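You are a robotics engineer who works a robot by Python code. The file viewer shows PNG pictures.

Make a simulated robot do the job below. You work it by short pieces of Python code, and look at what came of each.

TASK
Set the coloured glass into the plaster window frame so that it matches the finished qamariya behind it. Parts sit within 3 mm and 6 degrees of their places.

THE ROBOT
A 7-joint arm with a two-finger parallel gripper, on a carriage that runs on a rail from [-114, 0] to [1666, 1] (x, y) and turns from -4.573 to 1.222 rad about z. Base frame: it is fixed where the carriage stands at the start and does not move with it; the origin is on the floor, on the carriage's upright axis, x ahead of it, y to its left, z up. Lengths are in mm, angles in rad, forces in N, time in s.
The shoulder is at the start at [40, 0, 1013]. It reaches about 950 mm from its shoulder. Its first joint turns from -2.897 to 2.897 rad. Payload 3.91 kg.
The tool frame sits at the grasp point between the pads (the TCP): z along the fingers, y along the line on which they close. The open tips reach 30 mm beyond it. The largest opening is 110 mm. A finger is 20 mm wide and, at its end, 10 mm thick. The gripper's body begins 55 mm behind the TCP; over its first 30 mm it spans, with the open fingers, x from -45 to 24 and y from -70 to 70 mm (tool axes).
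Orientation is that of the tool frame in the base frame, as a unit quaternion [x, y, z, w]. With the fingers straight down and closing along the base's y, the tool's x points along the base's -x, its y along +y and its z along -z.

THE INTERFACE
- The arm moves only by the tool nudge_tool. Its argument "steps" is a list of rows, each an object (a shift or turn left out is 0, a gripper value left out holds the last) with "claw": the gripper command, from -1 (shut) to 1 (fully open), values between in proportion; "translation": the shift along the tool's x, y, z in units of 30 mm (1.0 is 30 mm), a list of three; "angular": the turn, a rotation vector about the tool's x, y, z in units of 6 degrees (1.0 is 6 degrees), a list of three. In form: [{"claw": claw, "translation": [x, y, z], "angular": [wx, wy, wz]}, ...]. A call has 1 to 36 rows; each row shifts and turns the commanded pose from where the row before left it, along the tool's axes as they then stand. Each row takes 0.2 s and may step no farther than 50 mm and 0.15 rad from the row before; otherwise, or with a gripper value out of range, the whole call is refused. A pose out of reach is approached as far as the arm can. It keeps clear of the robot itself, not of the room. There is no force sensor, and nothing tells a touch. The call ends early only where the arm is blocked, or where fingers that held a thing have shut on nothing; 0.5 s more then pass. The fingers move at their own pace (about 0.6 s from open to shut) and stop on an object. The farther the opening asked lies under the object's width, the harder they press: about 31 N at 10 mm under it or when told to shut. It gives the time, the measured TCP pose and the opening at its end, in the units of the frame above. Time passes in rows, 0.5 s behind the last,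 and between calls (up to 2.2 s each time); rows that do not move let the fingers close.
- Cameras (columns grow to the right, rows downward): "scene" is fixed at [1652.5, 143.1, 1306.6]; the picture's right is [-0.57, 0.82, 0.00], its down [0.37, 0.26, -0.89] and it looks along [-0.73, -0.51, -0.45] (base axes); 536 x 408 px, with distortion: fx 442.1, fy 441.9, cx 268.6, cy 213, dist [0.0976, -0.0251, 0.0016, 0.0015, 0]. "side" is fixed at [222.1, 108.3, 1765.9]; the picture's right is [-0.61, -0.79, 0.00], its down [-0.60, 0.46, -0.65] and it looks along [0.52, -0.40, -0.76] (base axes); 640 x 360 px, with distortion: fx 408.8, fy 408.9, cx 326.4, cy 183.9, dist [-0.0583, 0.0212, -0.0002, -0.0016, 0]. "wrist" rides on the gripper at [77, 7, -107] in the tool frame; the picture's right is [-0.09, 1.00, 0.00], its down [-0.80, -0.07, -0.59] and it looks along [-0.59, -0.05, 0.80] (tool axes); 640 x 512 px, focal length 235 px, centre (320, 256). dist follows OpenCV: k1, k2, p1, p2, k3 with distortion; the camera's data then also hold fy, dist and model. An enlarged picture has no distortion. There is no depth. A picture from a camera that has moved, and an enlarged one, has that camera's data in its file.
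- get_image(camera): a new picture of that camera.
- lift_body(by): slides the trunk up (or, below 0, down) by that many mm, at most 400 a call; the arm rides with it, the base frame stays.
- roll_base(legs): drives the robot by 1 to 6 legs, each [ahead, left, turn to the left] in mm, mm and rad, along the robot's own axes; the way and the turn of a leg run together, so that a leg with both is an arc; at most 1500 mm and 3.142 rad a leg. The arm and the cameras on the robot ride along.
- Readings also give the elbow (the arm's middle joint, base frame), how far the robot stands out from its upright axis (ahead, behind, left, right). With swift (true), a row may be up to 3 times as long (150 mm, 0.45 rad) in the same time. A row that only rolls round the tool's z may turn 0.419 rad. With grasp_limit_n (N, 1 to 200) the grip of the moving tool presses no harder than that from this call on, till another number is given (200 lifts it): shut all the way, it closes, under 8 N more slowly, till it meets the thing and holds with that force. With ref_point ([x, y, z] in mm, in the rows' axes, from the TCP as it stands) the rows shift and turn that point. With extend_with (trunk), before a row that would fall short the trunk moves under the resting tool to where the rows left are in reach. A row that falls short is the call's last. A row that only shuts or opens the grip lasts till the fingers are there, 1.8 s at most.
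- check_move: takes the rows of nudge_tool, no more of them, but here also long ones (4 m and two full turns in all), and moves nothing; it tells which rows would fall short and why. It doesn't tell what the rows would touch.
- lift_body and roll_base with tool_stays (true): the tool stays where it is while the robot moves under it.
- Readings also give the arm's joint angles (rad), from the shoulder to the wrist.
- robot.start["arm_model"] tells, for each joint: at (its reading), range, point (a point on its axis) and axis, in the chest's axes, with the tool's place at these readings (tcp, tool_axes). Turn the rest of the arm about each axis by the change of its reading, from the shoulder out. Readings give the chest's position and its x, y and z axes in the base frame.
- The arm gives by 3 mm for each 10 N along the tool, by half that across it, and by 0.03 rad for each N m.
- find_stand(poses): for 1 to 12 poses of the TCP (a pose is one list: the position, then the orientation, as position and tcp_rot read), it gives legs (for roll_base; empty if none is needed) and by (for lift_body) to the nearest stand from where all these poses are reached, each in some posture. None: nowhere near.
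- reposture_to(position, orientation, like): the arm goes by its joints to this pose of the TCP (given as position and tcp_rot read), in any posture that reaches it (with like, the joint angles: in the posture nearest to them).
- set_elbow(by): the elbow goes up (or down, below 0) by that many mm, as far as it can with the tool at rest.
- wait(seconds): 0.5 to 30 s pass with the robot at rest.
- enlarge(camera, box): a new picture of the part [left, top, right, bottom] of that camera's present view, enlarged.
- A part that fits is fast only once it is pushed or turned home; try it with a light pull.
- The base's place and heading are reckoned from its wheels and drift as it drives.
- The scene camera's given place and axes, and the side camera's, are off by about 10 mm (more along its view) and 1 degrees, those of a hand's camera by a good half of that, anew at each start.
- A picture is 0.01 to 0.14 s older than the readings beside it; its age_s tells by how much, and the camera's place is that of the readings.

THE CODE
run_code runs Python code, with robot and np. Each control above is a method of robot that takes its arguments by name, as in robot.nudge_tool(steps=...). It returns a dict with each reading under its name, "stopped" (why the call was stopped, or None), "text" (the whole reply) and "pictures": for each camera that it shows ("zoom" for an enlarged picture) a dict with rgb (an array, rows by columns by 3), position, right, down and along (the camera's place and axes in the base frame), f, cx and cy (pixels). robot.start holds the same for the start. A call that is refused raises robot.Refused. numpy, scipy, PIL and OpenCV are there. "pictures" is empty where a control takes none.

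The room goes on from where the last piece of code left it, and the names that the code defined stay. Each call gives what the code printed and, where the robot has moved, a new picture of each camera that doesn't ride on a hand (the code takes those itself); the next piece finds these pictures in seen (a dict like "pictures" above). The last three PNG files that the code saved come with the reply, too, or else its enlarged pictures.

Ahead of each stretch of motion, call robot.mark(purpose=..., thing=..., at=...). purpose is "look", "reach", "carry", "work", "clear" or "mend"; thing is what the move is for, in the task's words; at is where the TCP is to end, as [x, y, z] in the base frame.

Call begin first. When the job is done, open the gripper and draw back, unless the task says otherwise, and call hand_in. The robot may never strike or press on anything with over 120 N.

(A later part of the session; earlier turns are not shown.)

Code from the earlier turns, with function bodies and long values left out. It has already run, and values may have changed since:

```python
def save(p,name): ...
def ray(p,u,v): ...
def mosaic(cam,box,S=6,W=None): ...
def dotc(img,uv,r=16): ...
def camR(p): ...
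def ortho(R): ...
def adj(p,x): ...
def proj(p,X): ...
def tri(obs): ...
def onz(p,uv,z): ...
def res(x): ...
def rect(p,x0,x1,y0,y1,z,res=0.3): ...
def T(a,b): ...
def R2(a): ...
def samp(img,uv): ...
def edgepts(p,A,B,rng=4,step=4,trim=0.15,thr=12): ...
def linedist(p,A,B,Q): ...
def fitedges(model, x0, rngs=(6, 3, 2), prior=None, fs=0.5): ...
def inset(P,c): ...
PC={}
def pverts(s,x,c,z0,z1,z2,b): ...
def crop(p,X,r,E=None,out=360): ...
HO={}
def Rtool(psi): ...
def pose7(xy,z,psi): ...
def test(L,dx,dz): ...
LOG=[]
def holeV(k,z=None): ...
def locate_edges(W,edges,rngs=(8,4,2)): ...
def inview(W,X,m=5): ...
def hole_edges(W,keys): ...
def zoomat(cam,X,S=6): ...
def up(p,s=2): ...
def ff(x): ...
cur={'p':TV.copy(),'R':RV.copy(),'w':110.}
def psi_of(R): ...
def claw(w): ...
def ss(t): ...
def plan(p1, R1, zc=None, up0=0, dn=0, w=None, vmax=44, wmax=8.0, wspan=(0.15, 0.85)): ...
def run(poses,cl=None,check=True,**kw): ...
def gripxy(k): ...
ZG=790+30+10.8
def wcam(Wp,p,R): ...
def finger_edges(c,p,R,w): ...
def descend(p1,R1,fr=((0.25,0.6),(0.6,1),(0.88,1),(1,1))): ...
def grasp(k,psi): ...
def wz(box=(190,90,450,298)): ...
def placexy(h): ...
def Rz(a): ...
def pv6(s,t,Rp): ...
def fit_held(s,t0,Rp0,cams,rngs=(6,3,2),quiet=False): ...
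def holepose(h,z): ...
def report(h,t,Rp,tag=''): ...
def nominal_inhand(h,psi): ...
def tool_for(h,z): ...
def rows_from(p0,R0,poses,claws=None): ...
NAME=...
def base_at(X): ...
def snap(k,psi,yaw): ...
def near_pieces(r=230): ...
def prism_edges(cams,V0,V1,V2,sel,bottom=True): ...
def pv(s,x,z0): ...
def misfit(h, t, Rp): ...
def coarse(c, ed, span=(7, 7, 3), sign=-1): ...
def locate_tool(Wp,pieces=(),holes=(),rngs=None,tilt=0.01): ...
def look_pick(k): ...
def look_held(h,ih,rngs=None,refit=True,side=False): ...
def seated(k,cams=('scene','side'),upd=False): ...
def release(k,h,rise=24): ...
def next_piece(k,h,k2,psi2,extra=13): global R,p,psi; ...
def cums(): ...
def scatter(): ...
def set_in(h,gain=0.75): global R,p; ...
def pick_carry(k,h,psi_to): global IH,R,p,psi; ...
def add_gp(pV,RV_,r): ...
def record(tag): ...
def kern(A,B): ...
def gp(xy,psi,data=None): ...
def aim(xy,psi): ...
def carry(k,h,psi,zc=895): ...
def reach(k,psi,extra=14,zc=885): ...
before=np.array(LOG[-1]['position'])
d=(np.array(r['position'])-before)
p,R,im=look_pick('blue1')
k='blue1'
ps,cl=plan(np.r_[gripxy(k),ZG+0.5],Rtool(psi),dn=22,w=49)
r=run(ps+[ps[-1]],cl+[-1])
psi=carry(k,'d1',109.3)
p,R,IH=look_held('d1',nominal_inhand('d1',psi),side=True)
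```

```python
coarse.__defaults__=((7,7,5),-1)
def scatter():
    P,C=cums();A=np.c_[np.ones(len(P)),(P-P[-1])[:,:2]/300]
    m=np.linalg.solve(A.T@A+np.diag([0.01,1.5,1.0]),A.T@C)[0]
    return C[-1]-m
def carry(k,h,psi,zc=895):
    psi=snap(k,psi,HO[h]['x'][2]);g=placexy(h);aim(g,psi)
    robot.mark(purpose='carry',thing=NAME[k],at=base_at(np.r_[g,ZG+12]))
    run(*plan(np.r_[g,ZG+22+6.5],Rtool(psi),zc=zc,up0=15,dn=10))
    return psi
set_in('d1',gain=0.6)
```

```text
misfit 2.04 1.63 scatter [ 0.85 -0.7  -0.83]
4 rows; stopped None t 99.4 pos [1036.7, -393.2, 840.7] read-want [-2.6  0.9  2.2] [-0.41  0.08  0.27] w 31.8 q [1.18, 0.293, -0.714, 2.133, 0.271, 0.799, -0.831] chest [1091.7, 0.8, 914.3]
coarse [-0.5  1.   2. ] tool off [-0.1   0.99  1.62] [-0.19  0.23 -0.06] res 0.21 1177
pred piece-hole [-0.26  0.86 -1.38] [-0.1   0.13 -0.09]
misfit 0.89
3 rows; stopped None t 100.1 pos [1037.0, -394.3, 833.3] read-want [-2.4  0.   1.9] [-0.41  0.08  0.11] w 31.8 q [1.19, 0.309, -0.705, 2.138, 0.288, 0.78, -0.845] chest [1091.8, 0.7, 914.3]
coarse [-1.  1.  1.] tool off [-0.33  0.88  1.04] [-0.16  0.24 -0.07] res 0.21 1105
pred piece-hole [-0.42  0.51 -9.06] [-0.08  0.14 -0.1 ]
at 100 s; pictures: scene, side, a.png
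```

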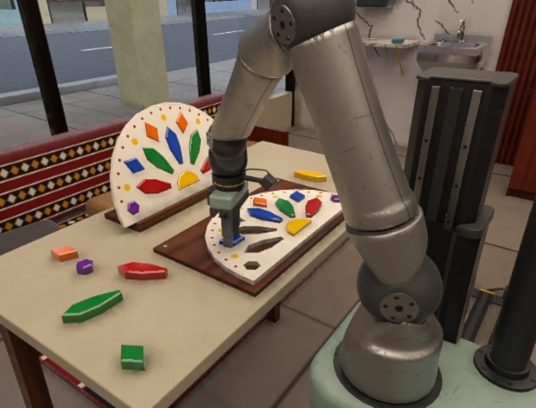

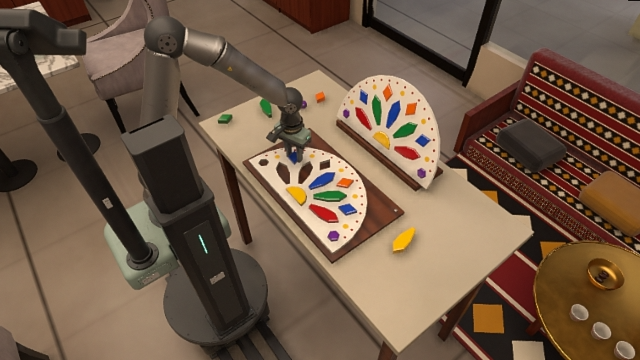

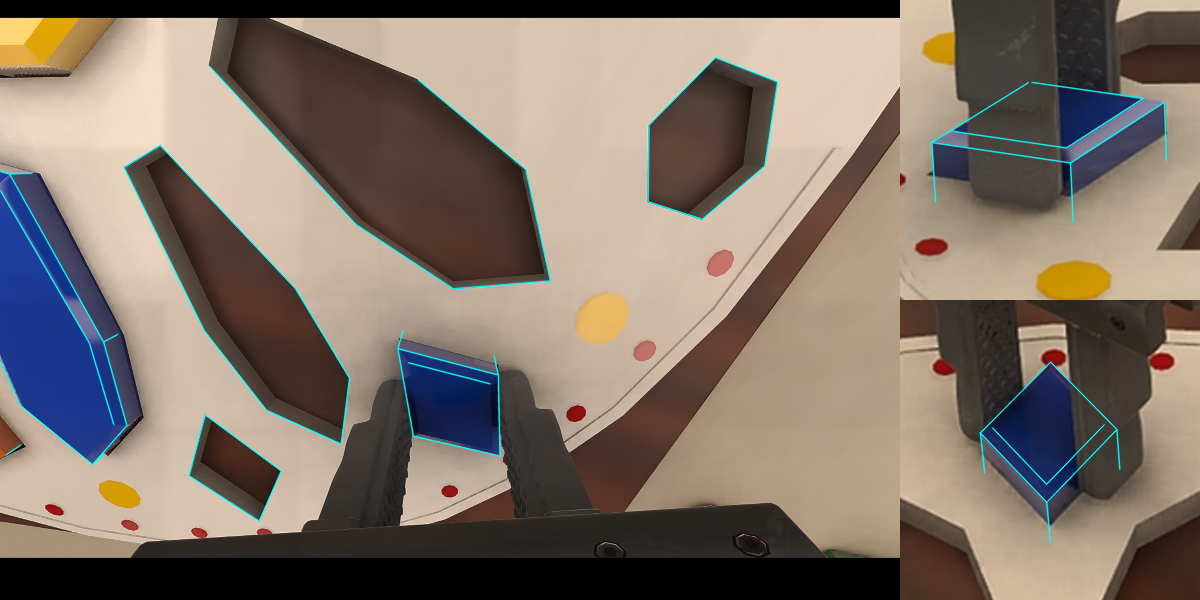

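```python
ZG=831.2
next_piece('blue1','d1','red2',115.4,extra=14)
```

```text
4 rows; stopped None t 101.6 pos [1035.8, -391.0, 856.1] read-want [-3.6  3.3  0.7] [-0.41  0.08  0.11] w 41.9 q [1.161, 0.257, -0.731, 2.117, 0.234, 0.84, -0.801] chest [1091.8, 0.8, 914.3]
aim shift [ 0.76 -0.71  0.8 ]
9 rows; stopped None t 103.9 pos [1211.4, -486.8, 840.7] read-want [-2.7  0.5  1.1] [-0.51  0.05  0.19] w 50.0 q [0.962, 0.478, -0.567, 1.838, 0.314, 0.908, -0.545] chest [1091.8, 0.8, 914.3]
coarse [-2.5  1.5  1. ] tool off [-2.35  1.66  0.9 ] [-0.2   0.22 -0.07] res 0.18 668
seated blue1 [-0.32  0.62] -0.05 z 801.59 0.1 243
at 104 s; pictures: scene, side, a.png
```

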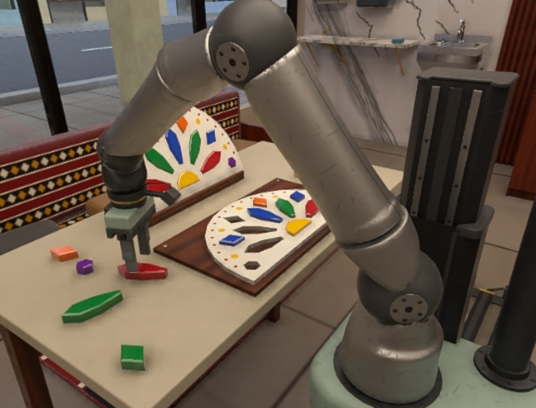

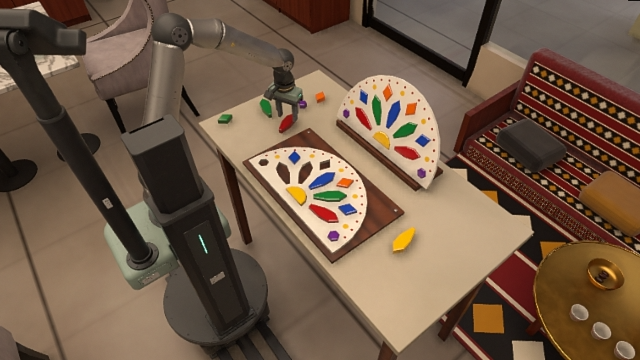

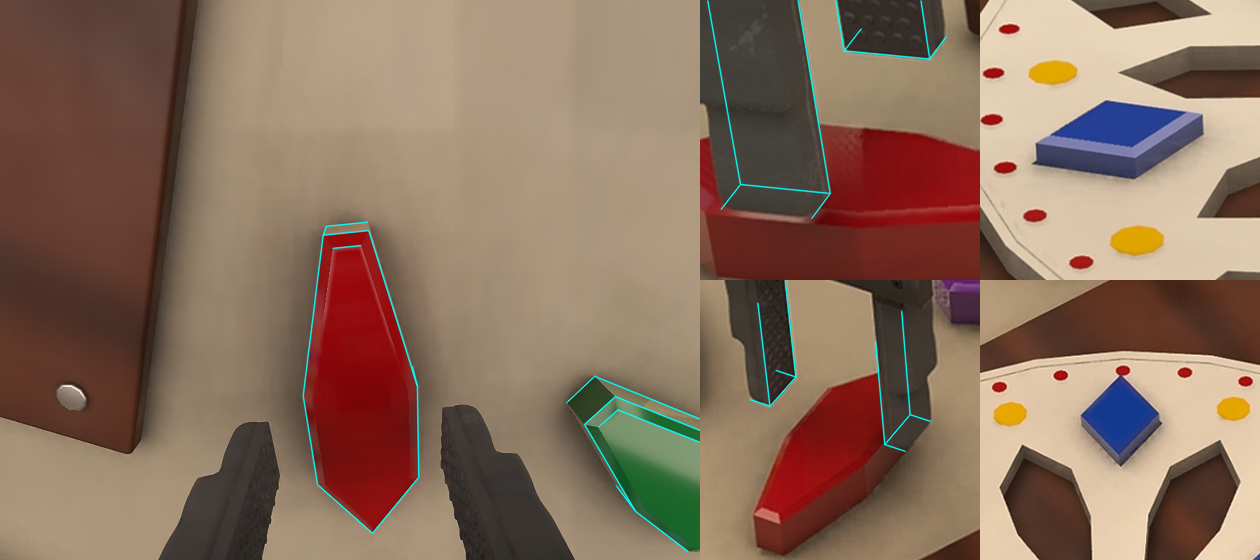

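```python
look_held.__defaults__=(None,True,True)
pick_carry('red2','p1',161.8)
```

```text
5 rows; stopped None t 105.5 pos [1213.1, -488.4, 821.8] read-want [-1.  -1.1  1. ] [-0.22 -0.13  0.7 ] w 35.3 q [0.983, 0.511, -0.545, 1.845, 0.342, 0.874, -0.574] chest [1091.8, 0.8, 914.3]
aim shift [ 0.88  0.27 -0.54]
11 rows; stopped None t 108.1 pos [1010.5, -332.2, 851.9] read-want [-5.  -0.7  2.6] [-0.15 -0.21  0.56] w 35.3 q [1.293, 0.124, -0.665, 2.271, 0.113, 0.777, -1.726] chest [1091.8, 0.9, 914.3]
coarse [-1.5 -1.   3. ] tool off [-2.42 -0.6   2.45] [ 0.09 -0.24  0.46] res 0.16 823
pred piece-hole [-2.24 -0.52  9.16] [ 0.09 -0.24  0.46]
wrist 0.05 261 piece-hole [-2.53 -0.59  8.45] [ 0.19 -0.13  0.03]
all 0.27 579 piece-hole [-2.51 -0.73  8.06] [-0.13  0.06  0.07]
in hand [-2.805 -0.294 42.292]
at 108 s; pictures: scene, side, a.png
```

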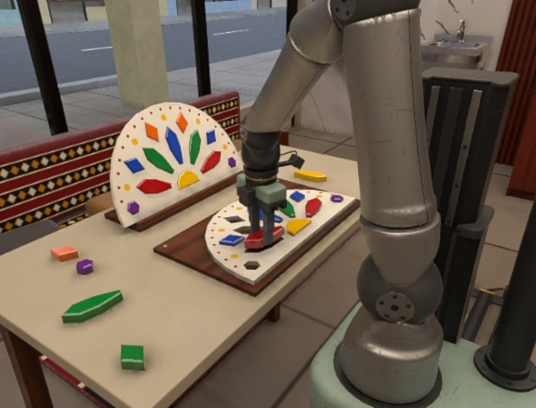

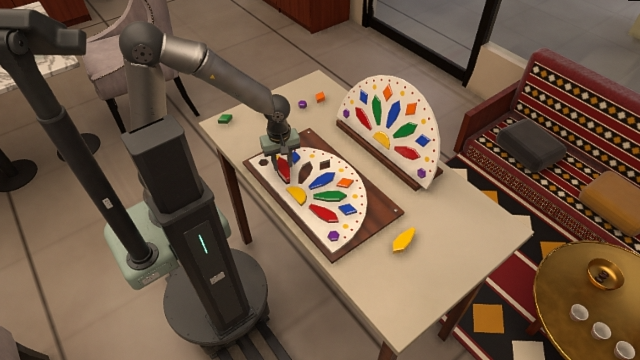

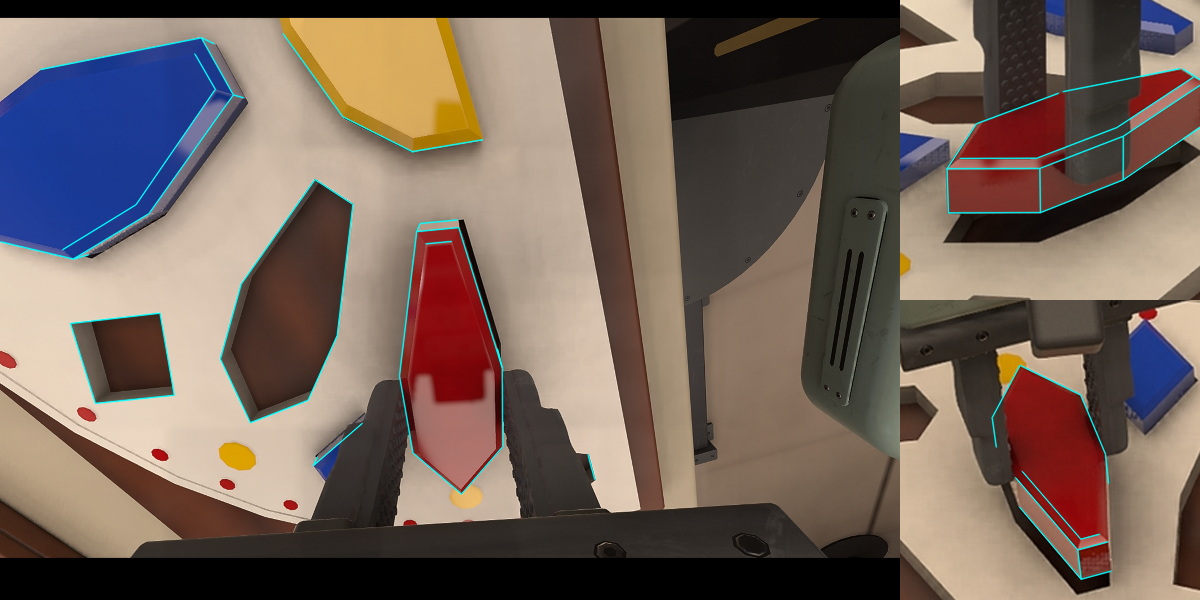

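```python
set_in('p1',gain=0.65)
```

```text
misfit 2.17 1.72 scatter [-0.86 -0.06  2.48]
4 rows; stopped None t 109.1 pos [1014.3, -331.5, 840.5] read-want [-1.2 -0.1 -0.1] [-0.31  0.07  0.15] w 35.3 q [1.297, 0.145, -0.658, 2.286, 0.136, 0.744, -1.74] chest [1091.8, 0.7, 914.3]
coarse [ 0.  -0.5  1. ] tool off [ 0.11 -0.27  0.41] [-0.11  0.16  0.02] res 0.09 729
pred piece-hole [-0.01 -0.35 -2.6 ] [-0.16  0.18  0.03]
misfit 0.34
3 rows; stopped None t 110.2 pos [1013.7, -330.8, 833.6] read-want [-1.8  0.5  0.3] [-0.31  0.07  0.15] w 35.3 q [1.304, 0.161, -0.654, 2.297, 0.152, 0.721, -1.759] chest [1091.8, 0.8, 914.3]
coarse [0.  0.5 1. ] tool off [-0.05  0.61  0.26] [-0.12  0.19  0.02] res 0.09 731
pred piece-hole [ -0.19   0.62 -10.11] [-0.18  0.22  0.04]
at 110 s; pictures: scene, side, a.png
```

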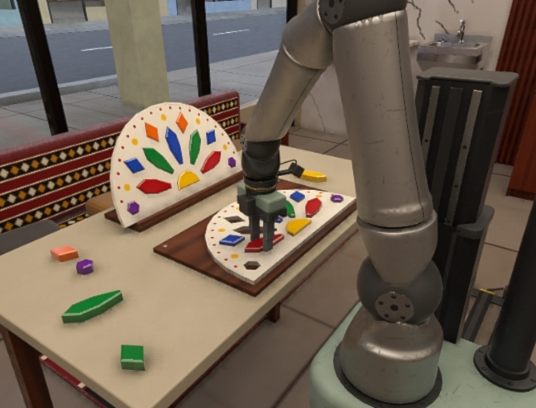

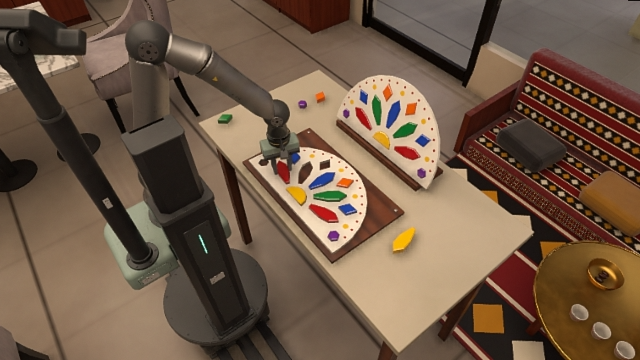

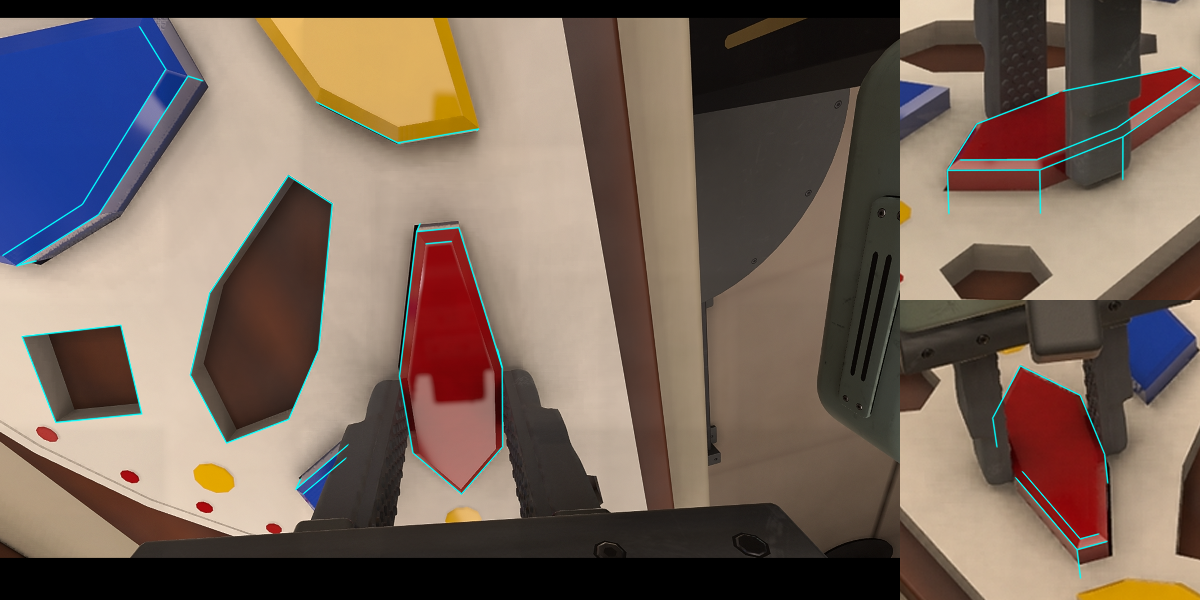

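```python
ZG=831.0
next_piece('red2','p1','green1',164.4,extra=14)
```

```text
4 rows; stopped None t 111.8 pos [1010.0, -329.2, 856.9] read-want [-5.5  2.1 -0.4] [-0.31  0.07  0.15] w 44.1 q [1.288, 0.106, -0.668, 2.271, 0.099, 0.787, -1.714] chest [1091.8, 0.8, 914.3]
aim shift [ 0.04 -2.03 -1.26]
12 rows; stopped None t 114.7 pos [1338.7, -470.9, 836.8] read-want [ 1.5 -0.8 -2.8] [-0.21  0.14 -0.01] w 49.4 q [0.878, 0.497, -0.365, 1.763, 0.209, 0.918, -1.054] chest [1091.8, 0.8, 914.3]
coarse [-1.5  0.  -2. ] tool off [-0.64 -0.05 -2.7 ] [-0.19  0.24 -0.31] res 0.17 745
seated red2 [-0.03  0.48] 0.0 z 801.56 0.1 325
at 115 s; pictures: scene, side, a.png
```

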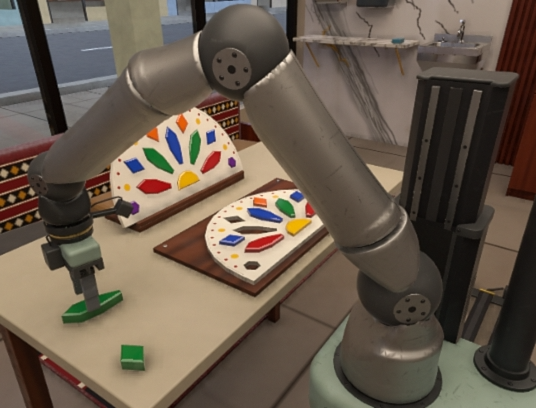

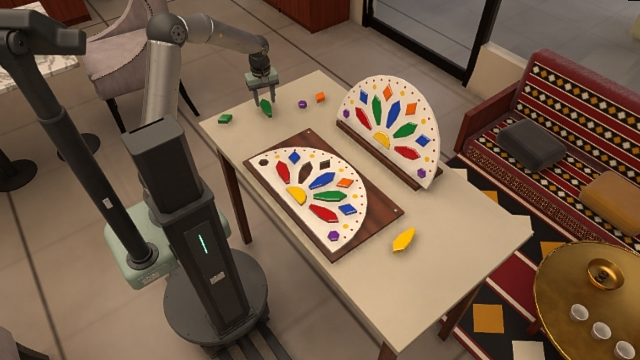

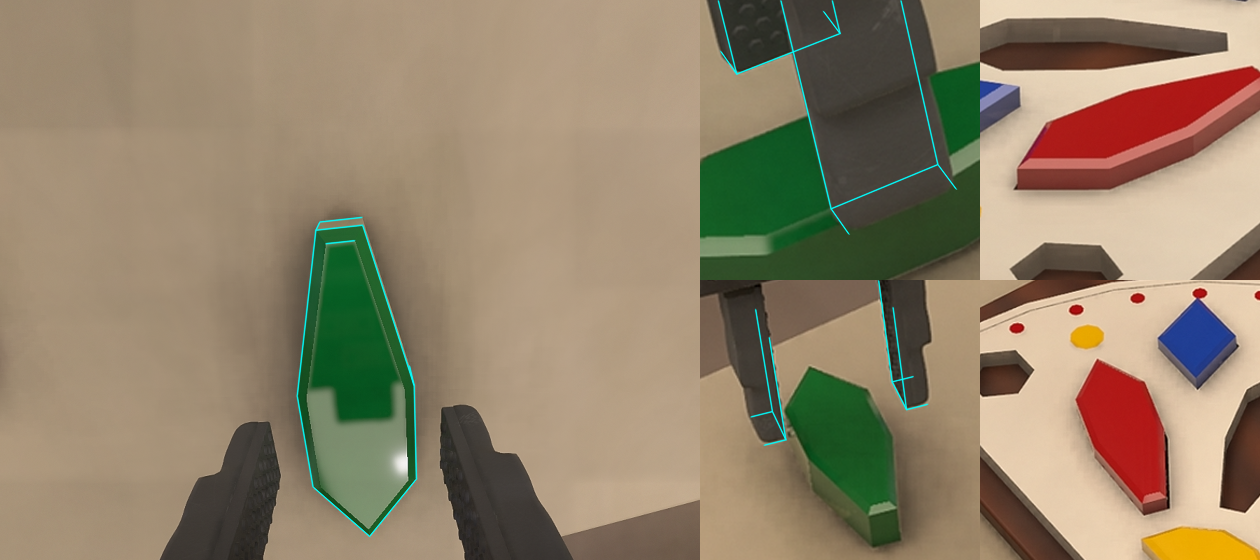

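```python
pick_carry('green1','p2',125.9)
```

```text
5 rows; stopped None t 116.4 pos [1338.7, -470.0, 821.0] read-want [1.5 0.1 0.4] [ 0.08 -0.24  0.45] w 35.3 q [0.89, 0.52, -0.349, 1.775, 0.227, 0.887, -1.077] chest [1091.8, 0.8, 914.3]
aim shift [1.19 0.83 2.57]
14 rows; stopped None t 119.6 pos [968.4, -389.6, 847.3] read-want [-4.4  0.  -1.8] [0.15 0.05 0.36] w 35.3 q [1.375, 0.326, -0.689, 2.061, 0.274, 0.845, -1.283] chest [1091.7, 0.8, 914.3]
coarse [-3.  0. -2.] tool off [-2.84 -0.05 -2.01] [0.35 0.09 0.11] res 0.27 1419
pred piece-hole [-2.9   0.2   4.67] [0.35 0.09 0.11]
wrist 0.13 282 piece-hole [-3.4   0.53  3.79] [ 0.3   0.43 -0.16]
all 0.19 622 piece-hole [-3.44  0.42  3.66] [-0.03  0.62 -0.12]
in hand [-2.508 -0.303 42.009]
at 120 s; pictures: scene, side, a.png
```

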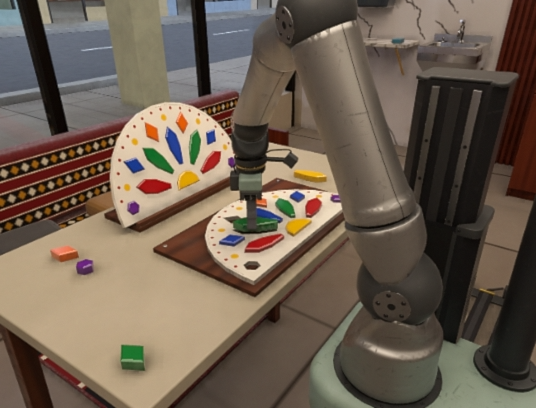

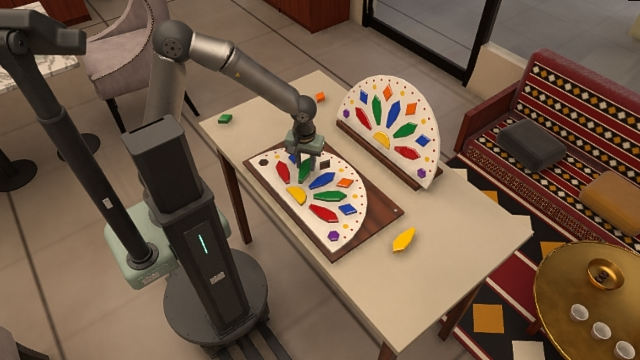

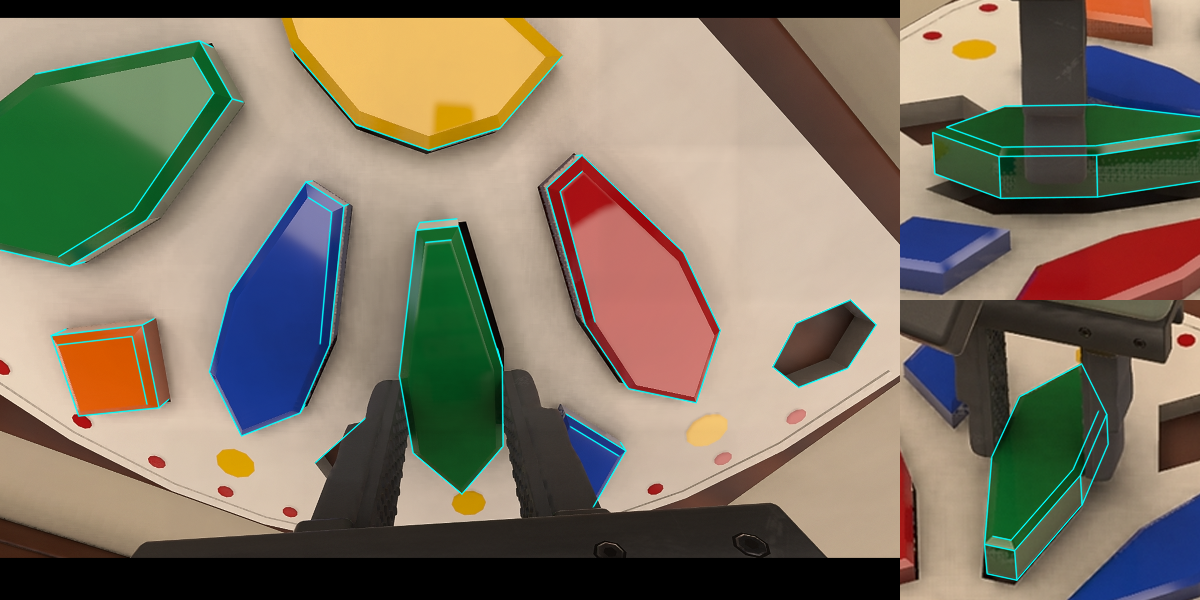

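```python
set_in('p2',gain=0.65)
```

```text
misfit 3.04 3.0 scatter [-0.58  1.34  0.31]
4 rows; stopped None t 120.8 pos [971.2, -390.8, 841.6] read-want [-1.9 -0.7  1.2] [-0.32 -0.38  0.16] w 35.3 q [1.384, 0.337, -0.677, 2.068, 0.297, 0.836, -1.297] chest [1091.7, 0.7, 914.3]
coarse [ 0.5 -0.5  0. ] tool off [ 0.34 -0.48  0.48] [-0.09 -0.29 -0.11] res 0.26 1407
pred piece-hole [ 0.54 -0.55 -2.51] [-0.1  -0.04 -0.14]
misfit 0.54
3 rows; stopped None t 121.8 pos [971.9, -391.4, 835.0] read-want [-1.1 -1.4  2. ] [-0.32 -0.38  0.16] w 35.3 q [1.393, 0.351, -0.67, 2.073, 0.311, 0.819, -1.307] chest [1091.8, 0.8, 914.3]
coarse [ 0.5 -1.   0. ] tool off [ 0.49 -0.85  0.54] [-0.08 -0.26 -0.09] res 0.24 1355
pred piece-hole [ 0.51 -0.75 -9.85] [-0.09 -0.01 -0.11]
at 122 s; pictures: scene, side, a.png
```

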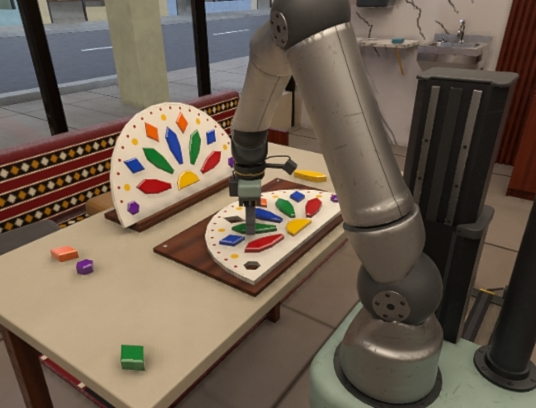

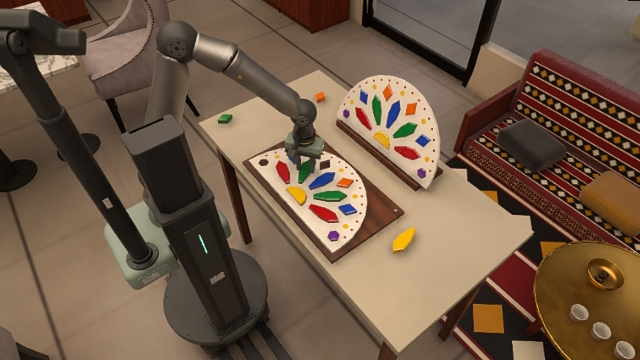

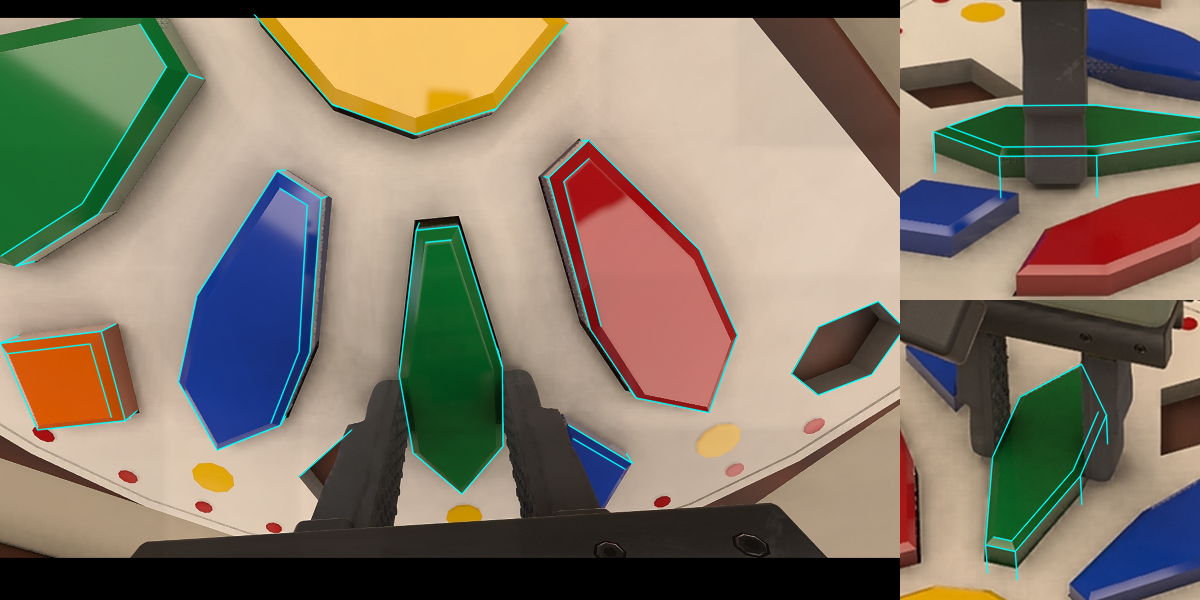

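```python
next_piece('green1','p2','orange1',85.4,extra=16)
```

```text
4 rows; stopped None t 123.2 pos [972.4, -389.8, 858.3] read-want [-0.6  0.2  1.3] [-0.42 -0.33  0.26] w 44.3 q [1.365, 0.304, -0.693, 2.053, 0.264, 0.874, -1.267] chest [1091.7, 0.8, 914.3]
aim shift [ 1.56 -2.73 -2.06]
13 rows; stopped None t 126.3 pos [1258.4, -665.5, 845.5] read-want [ 1.2 -0.5  5.9] [-0.09 -0.24  0.35] w 48.4 q [1.117, 0.974, -0.616, 0.963, 0.518, 1.337, 0.021] chest [1091.7, 0.9, 914.3]
coarse [0.  2.5 5. ] tool off [0.09 2.37 5.14] [ 0.02 -0.07  0.05] res 0.06 564
seated green1 [ 0.59 -0.49] -0.06 z 801.71 0.09 273
at 126 s; pictures: scene, side, a.png
```

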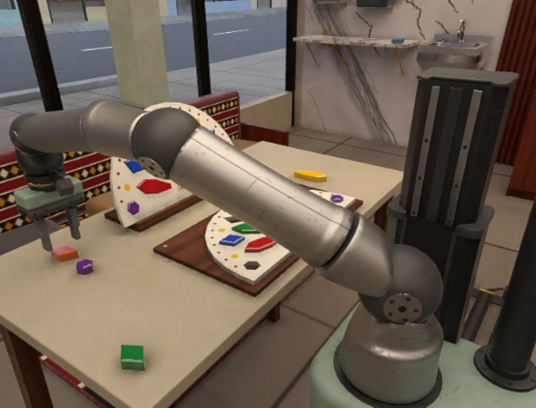

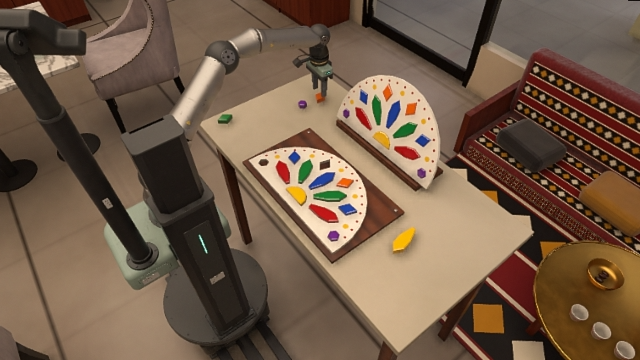

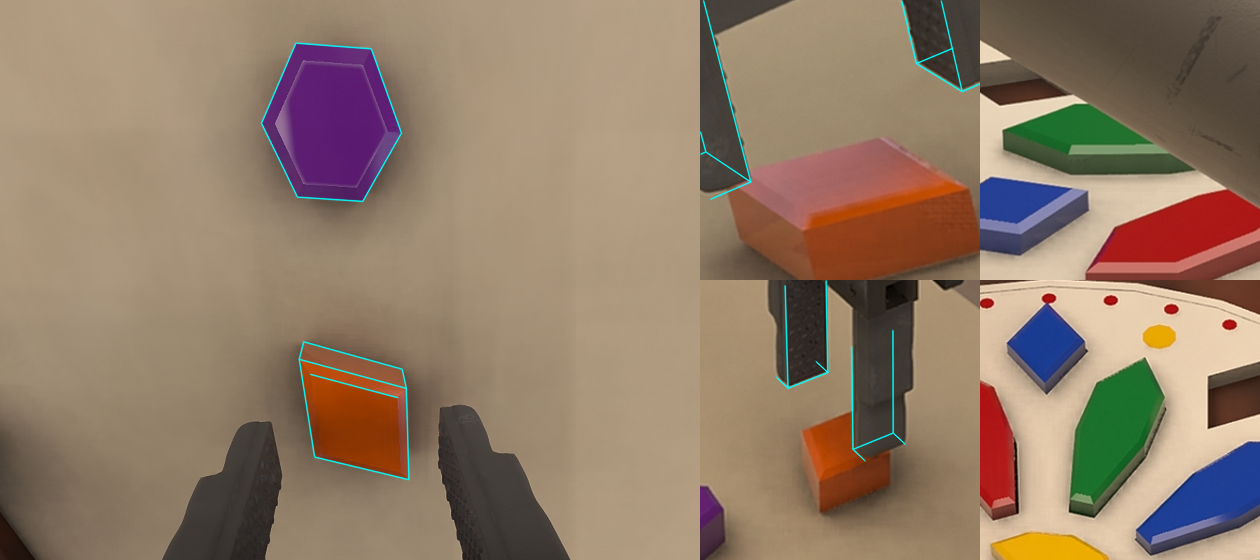

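```python
print(scatter())
pick_carry('orange1','d2',73.4)
```

```text
[0.186 0.391 1.375]
5 rows; stopped None t 127.9 pos [1257.8, -667.7, 822.6] read-want [ 0.6 -2.7  2. ] [-0.24  0.09  0.27] w 32.1 q [1.117, 0.997, -0.607, 0.983, 0.522, 1.292, 0.016] chest [1091.7, 0.8, 914.3]
aim shift [1.03 0.94 1.87]
14 rows; stopped None t 131.2 pos [950.4, -455.0, 846.1] read-want [-5.1 -1.5 -3. ] [-0.32  0.05  0.16] w 32.1 q [1.328, 0.532, -0.808, 1.845, 0.469, 0.96, -0.487] chest [1091.8, 0.8, 914.7]
coarse [-2.5 -1.  -4. ] tool off [-2.39 -0.34 -3.36] [-0.43 -0.07  0.15] res 0.27 1242
pred piece-hole [-2.34 -0.65  3.34] [-0.43 -0.07  0.15]
wrist 0.07 235 piece-hole [-2.51 -0.75  1.58] [-0.45 -0.07  0.23]
all 0.15 410 piece-hole [-2.51 -0.83  1.43] [-0.54 -0.2   0.27]
in hand [-0.207 -0.119 42.906]
at 131 s; pictures: scene, side, a.png
```

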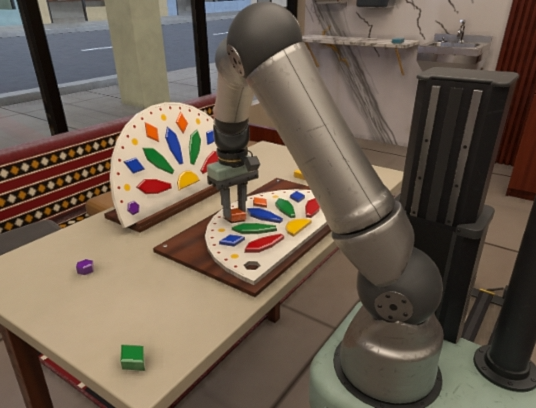

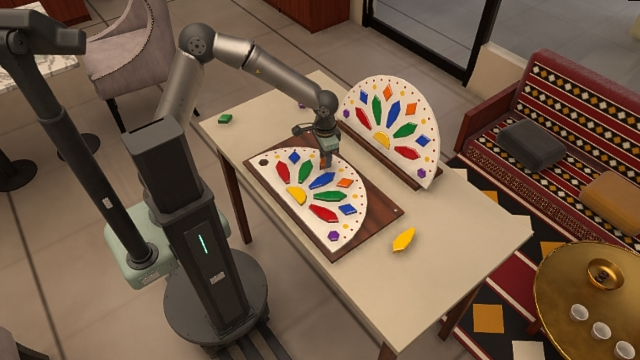

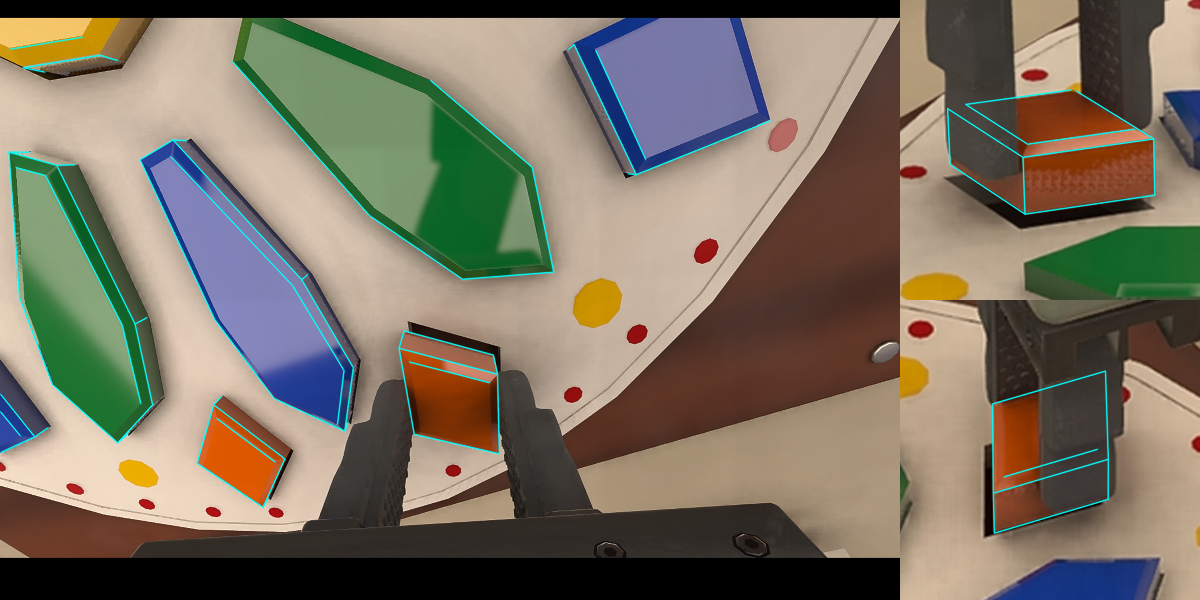

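```python
set_in('d2',gain=0.65)
```

```text
misfit 2.28 1.66 scatter [-1.18 -0.21 -0.19]
4 rows; stopped None t 132.3 pos [953.6, -455.3, 841.2] read-want [-2.1 -2.1 -0.1] [ 0.13  0.11 -0.19] w 32.1 q [1.321, 0.539, -0.81, 1.85, 0.469, 0.953, -0.473] chest [1091.7, 0.8, 914.7]
coarse [0.  0.5 0. ] tool off [-0.03 -0.17 -0.19] [ 0.11  0.11 -0.3 ] res 0.23 1239
pred piece-hole [-0.11 -0.08 -3.19] [-0.1   0.03 -0.25]
misfit 0.24
3 rows; stopped None t 133.2 pos [952.5, -455.3, 835.5] read-want [-3.2 -2.1  1.4] [ 0.13  0.11 -0.19] w 32.1 q [1.326, 0.55, -0.801, 1.855, 0.48, 0.939, -0.48] chest [1091.7, 0.8, 914.7]
coarse [ 0.  -0.5  0. ] tool off [ 0.21 -1.1   0.3 ] [ 0.09  0.04 -0.28] res 0.17 1191
pred piece-hole [ 0.21 -1.   -9.82] [-0.13 -0.04 -0.23]
at 133 s; pictures: scene, side, a.png
```

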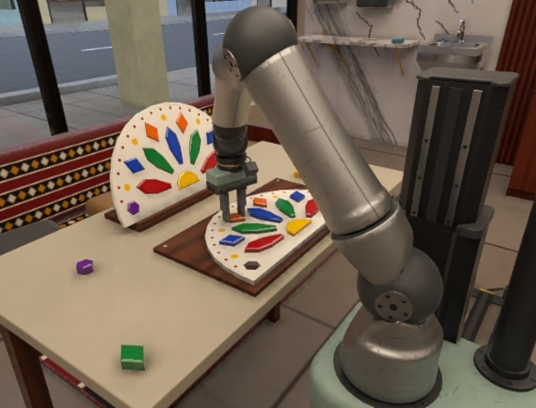

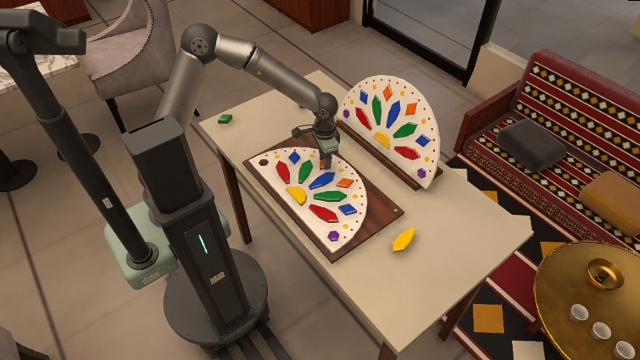

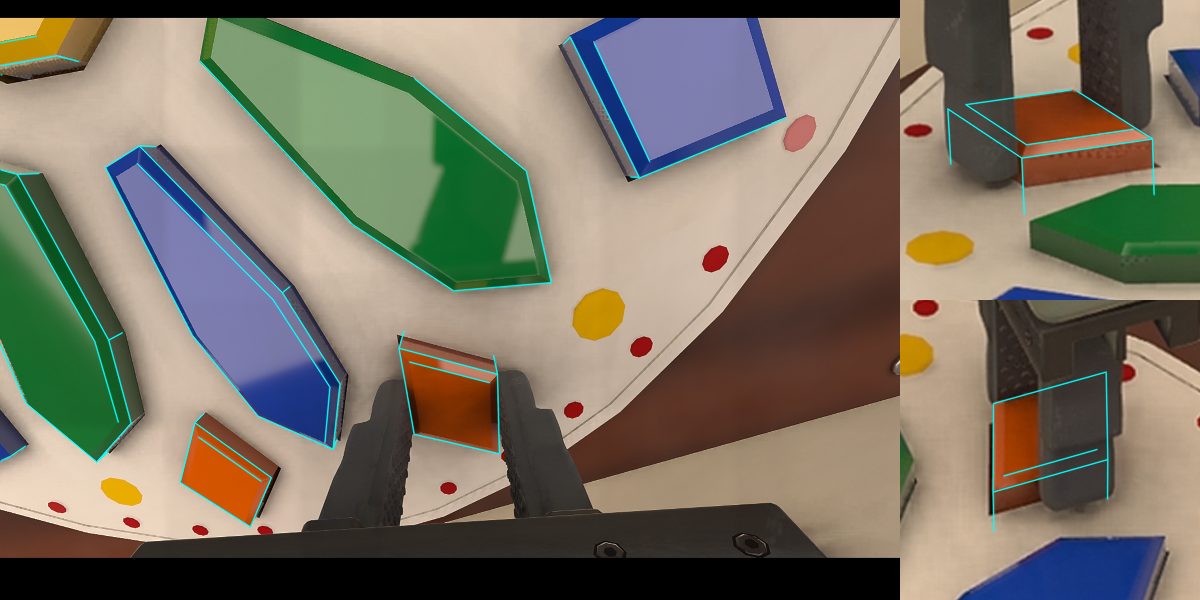

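```python
next_piece('orange1','d2','purple1',107.2,extra=16.5)
```

```text
4 rows; stopped None t 134.4 pos [952.6, -454.2, 860.2] read-want [-3.1 -1.   2.1] [ 0.13  0.11 -0.19] w 41.9 q [1.306, 0.511, -0.827, 1.833, 0.442, 0.99, -0.452] chest [1091.8, 0.7, 914.7]
aim shift [ 0.48 -1.72 -1.63]
12 rows; stopped None t 137.3 pos [1264.8, -586.7, 841.6] read-want [ 1.1 -0.3  2. ] [-0.04 -0.25 -0.2 ] w 45.6 q [0.99, 0.749, -0.583, 1.391, 0.433, 1.129, -0.36] chest [1092.0, -1.1, 911.7]
coarse [1. 1. 1.] tool off [0.95 1.09 1.31] [ 0.03 -0.02 -0.39] res 0.03 361
seated orange1 [ 0.17 -0.72] -0.37 z 801.76 0.13 229
at 137 s; pictures: scene, side, a.png
```

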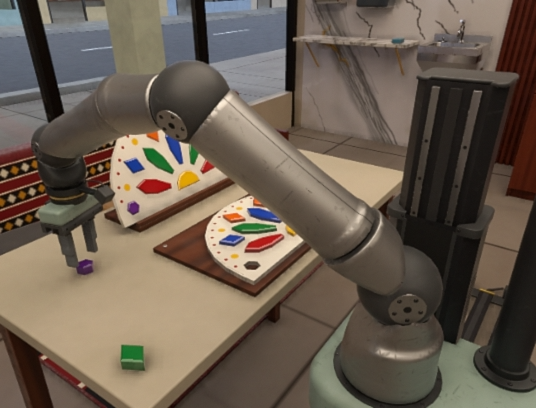

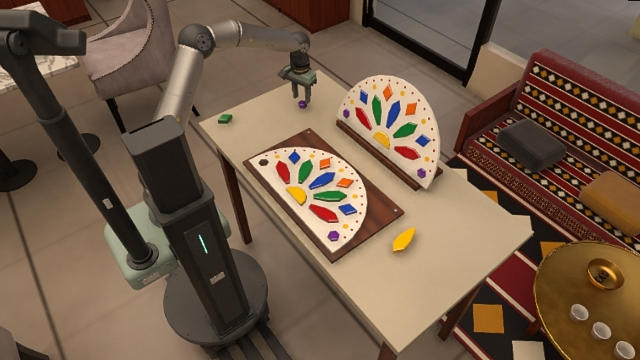

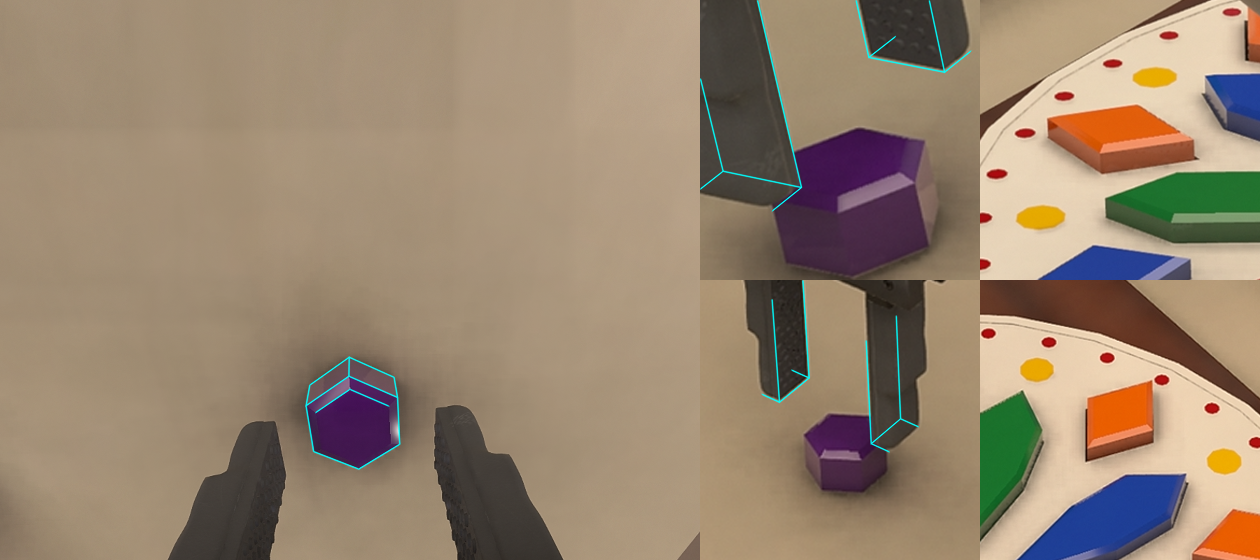

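```python
ZG=830.7
pick_carry('purple1','hexA',119.9)
```

```text
5 rows; stopped None t 139.2 pos [1262.7, -588.5, 821.5] read-want [-1.  -2.1  1.2] [-0.02 -0.41  0.38] w 28.2 q [1.002, 0.773, -0.569, 1.405, 0.443, 1.089, -0.38] chest [1092.1, -1.2, 911.7]
aim shift [0.32 1.06 1.03]
13 rows; stopped None t 142.2 pos [1081.0, -305.2, 846.5] read-want [-4.9 -1.6 -2.3] [0.06 0.1  0.16] w 28.2 q [0.946, 0.003, -0.791, 2.398, 0.002, 0.74, -0.688] chest [1092.0, -1.1, 911.7]
coarse [-3. -2. -1.] tool off [-2.67 -2.67 -1.43] [ 0.22  0.24 -0.16] res 0.13 1032
pred piece-hole [-2.84 -2.51  5.27] [ 0.22  0.24 -0.16]
wrist 0.05 221 piece-hole [-3.29 -2.2   4.75] [-0.06  0.55 -0.35]
all 0.10 367 piece-hole [-3.25 -2.3   4.59] [-0.14  0.52 -0.37]
in hand [ 0.383 -0.244 41.381]
at 142 s; pictures: scene, side, a.png
```

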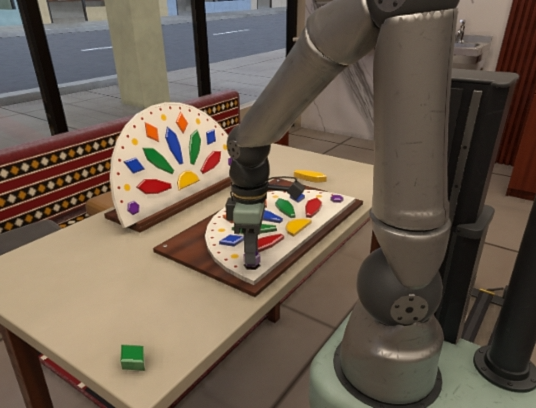

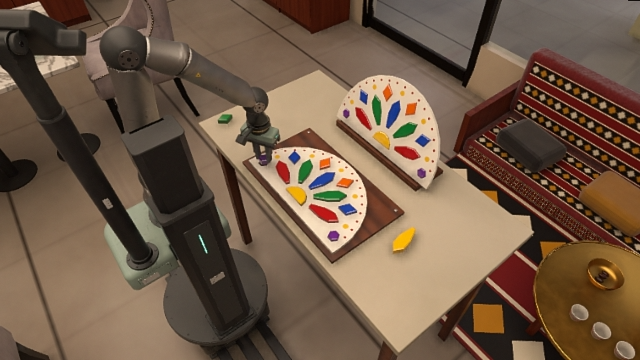

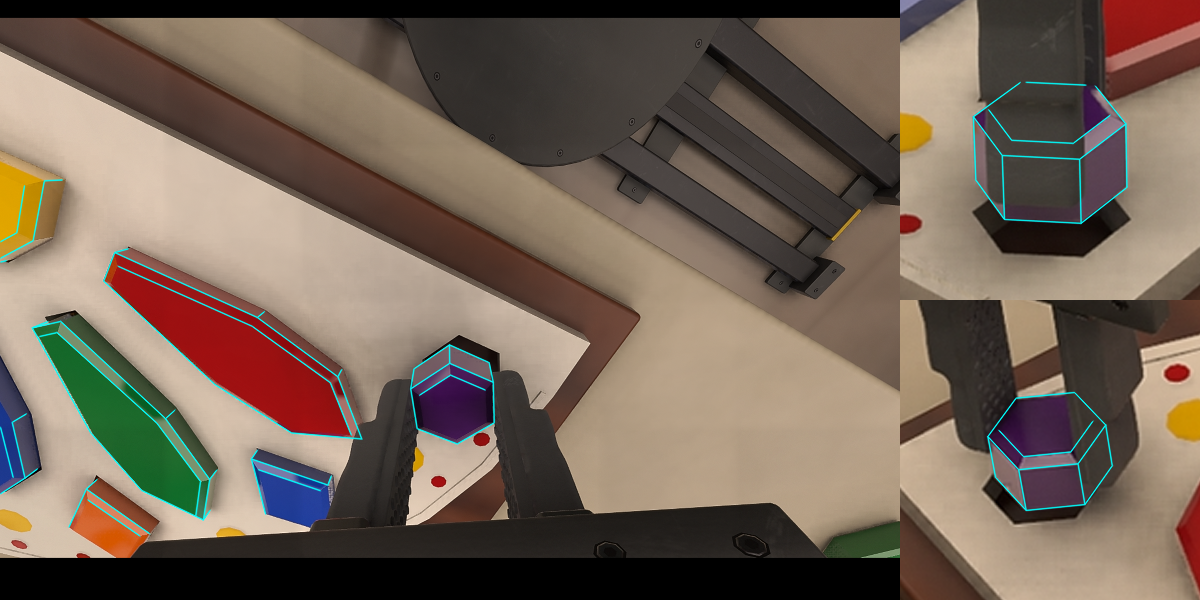

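```python
set_in('hexA',gain=0.65)
```

```text
misfit 4.02 3.09 scatter [-0.98 -1.16 -1.86]
4 rows; stopped None t 143.3 pos [1084.8, -303.4, 840.2] read-want [-1.4  0.6  0.5] [ 0.1  -0.16  0.43] w 28.2 q [0.948, 0.023, -0.791, 2.409, 0.033, 0.723, -0.721] chest [1092.1, -1.2, 911.7]
coarse [ 0.5 -1.   0. ] tool off [ 0.21 -0.91  0.35] [ 0.22 -0.09  0.18] res 0.15 1014
pred piece-hole [ 0.28 -0.75 -2.65] [0.17 0.12 0.1 ]
misfit 0.76
3 rows; stopped None t 144.2 pos [1084.4, -302.7, 833.8] read-want [-1.7  1.1  1.4] [-0.06 -0.21  0.43] w 28.2 q [0.953, 0.045, -0.792, 2.419, 0.059, 0.696, -0.75] chest [1092.1, -1.2, 911.7]
coarse [ 0.  -0.5  0. ] tool off [-0.23 -0.54  0.39] [ 0.25 -0.15  0.13] res 0.13 890
pred piece-hole [-0.21 -0.14 -9.95] [0.19 0.06 0.05]
at 144 s; pictures: scene, side, a.png
```

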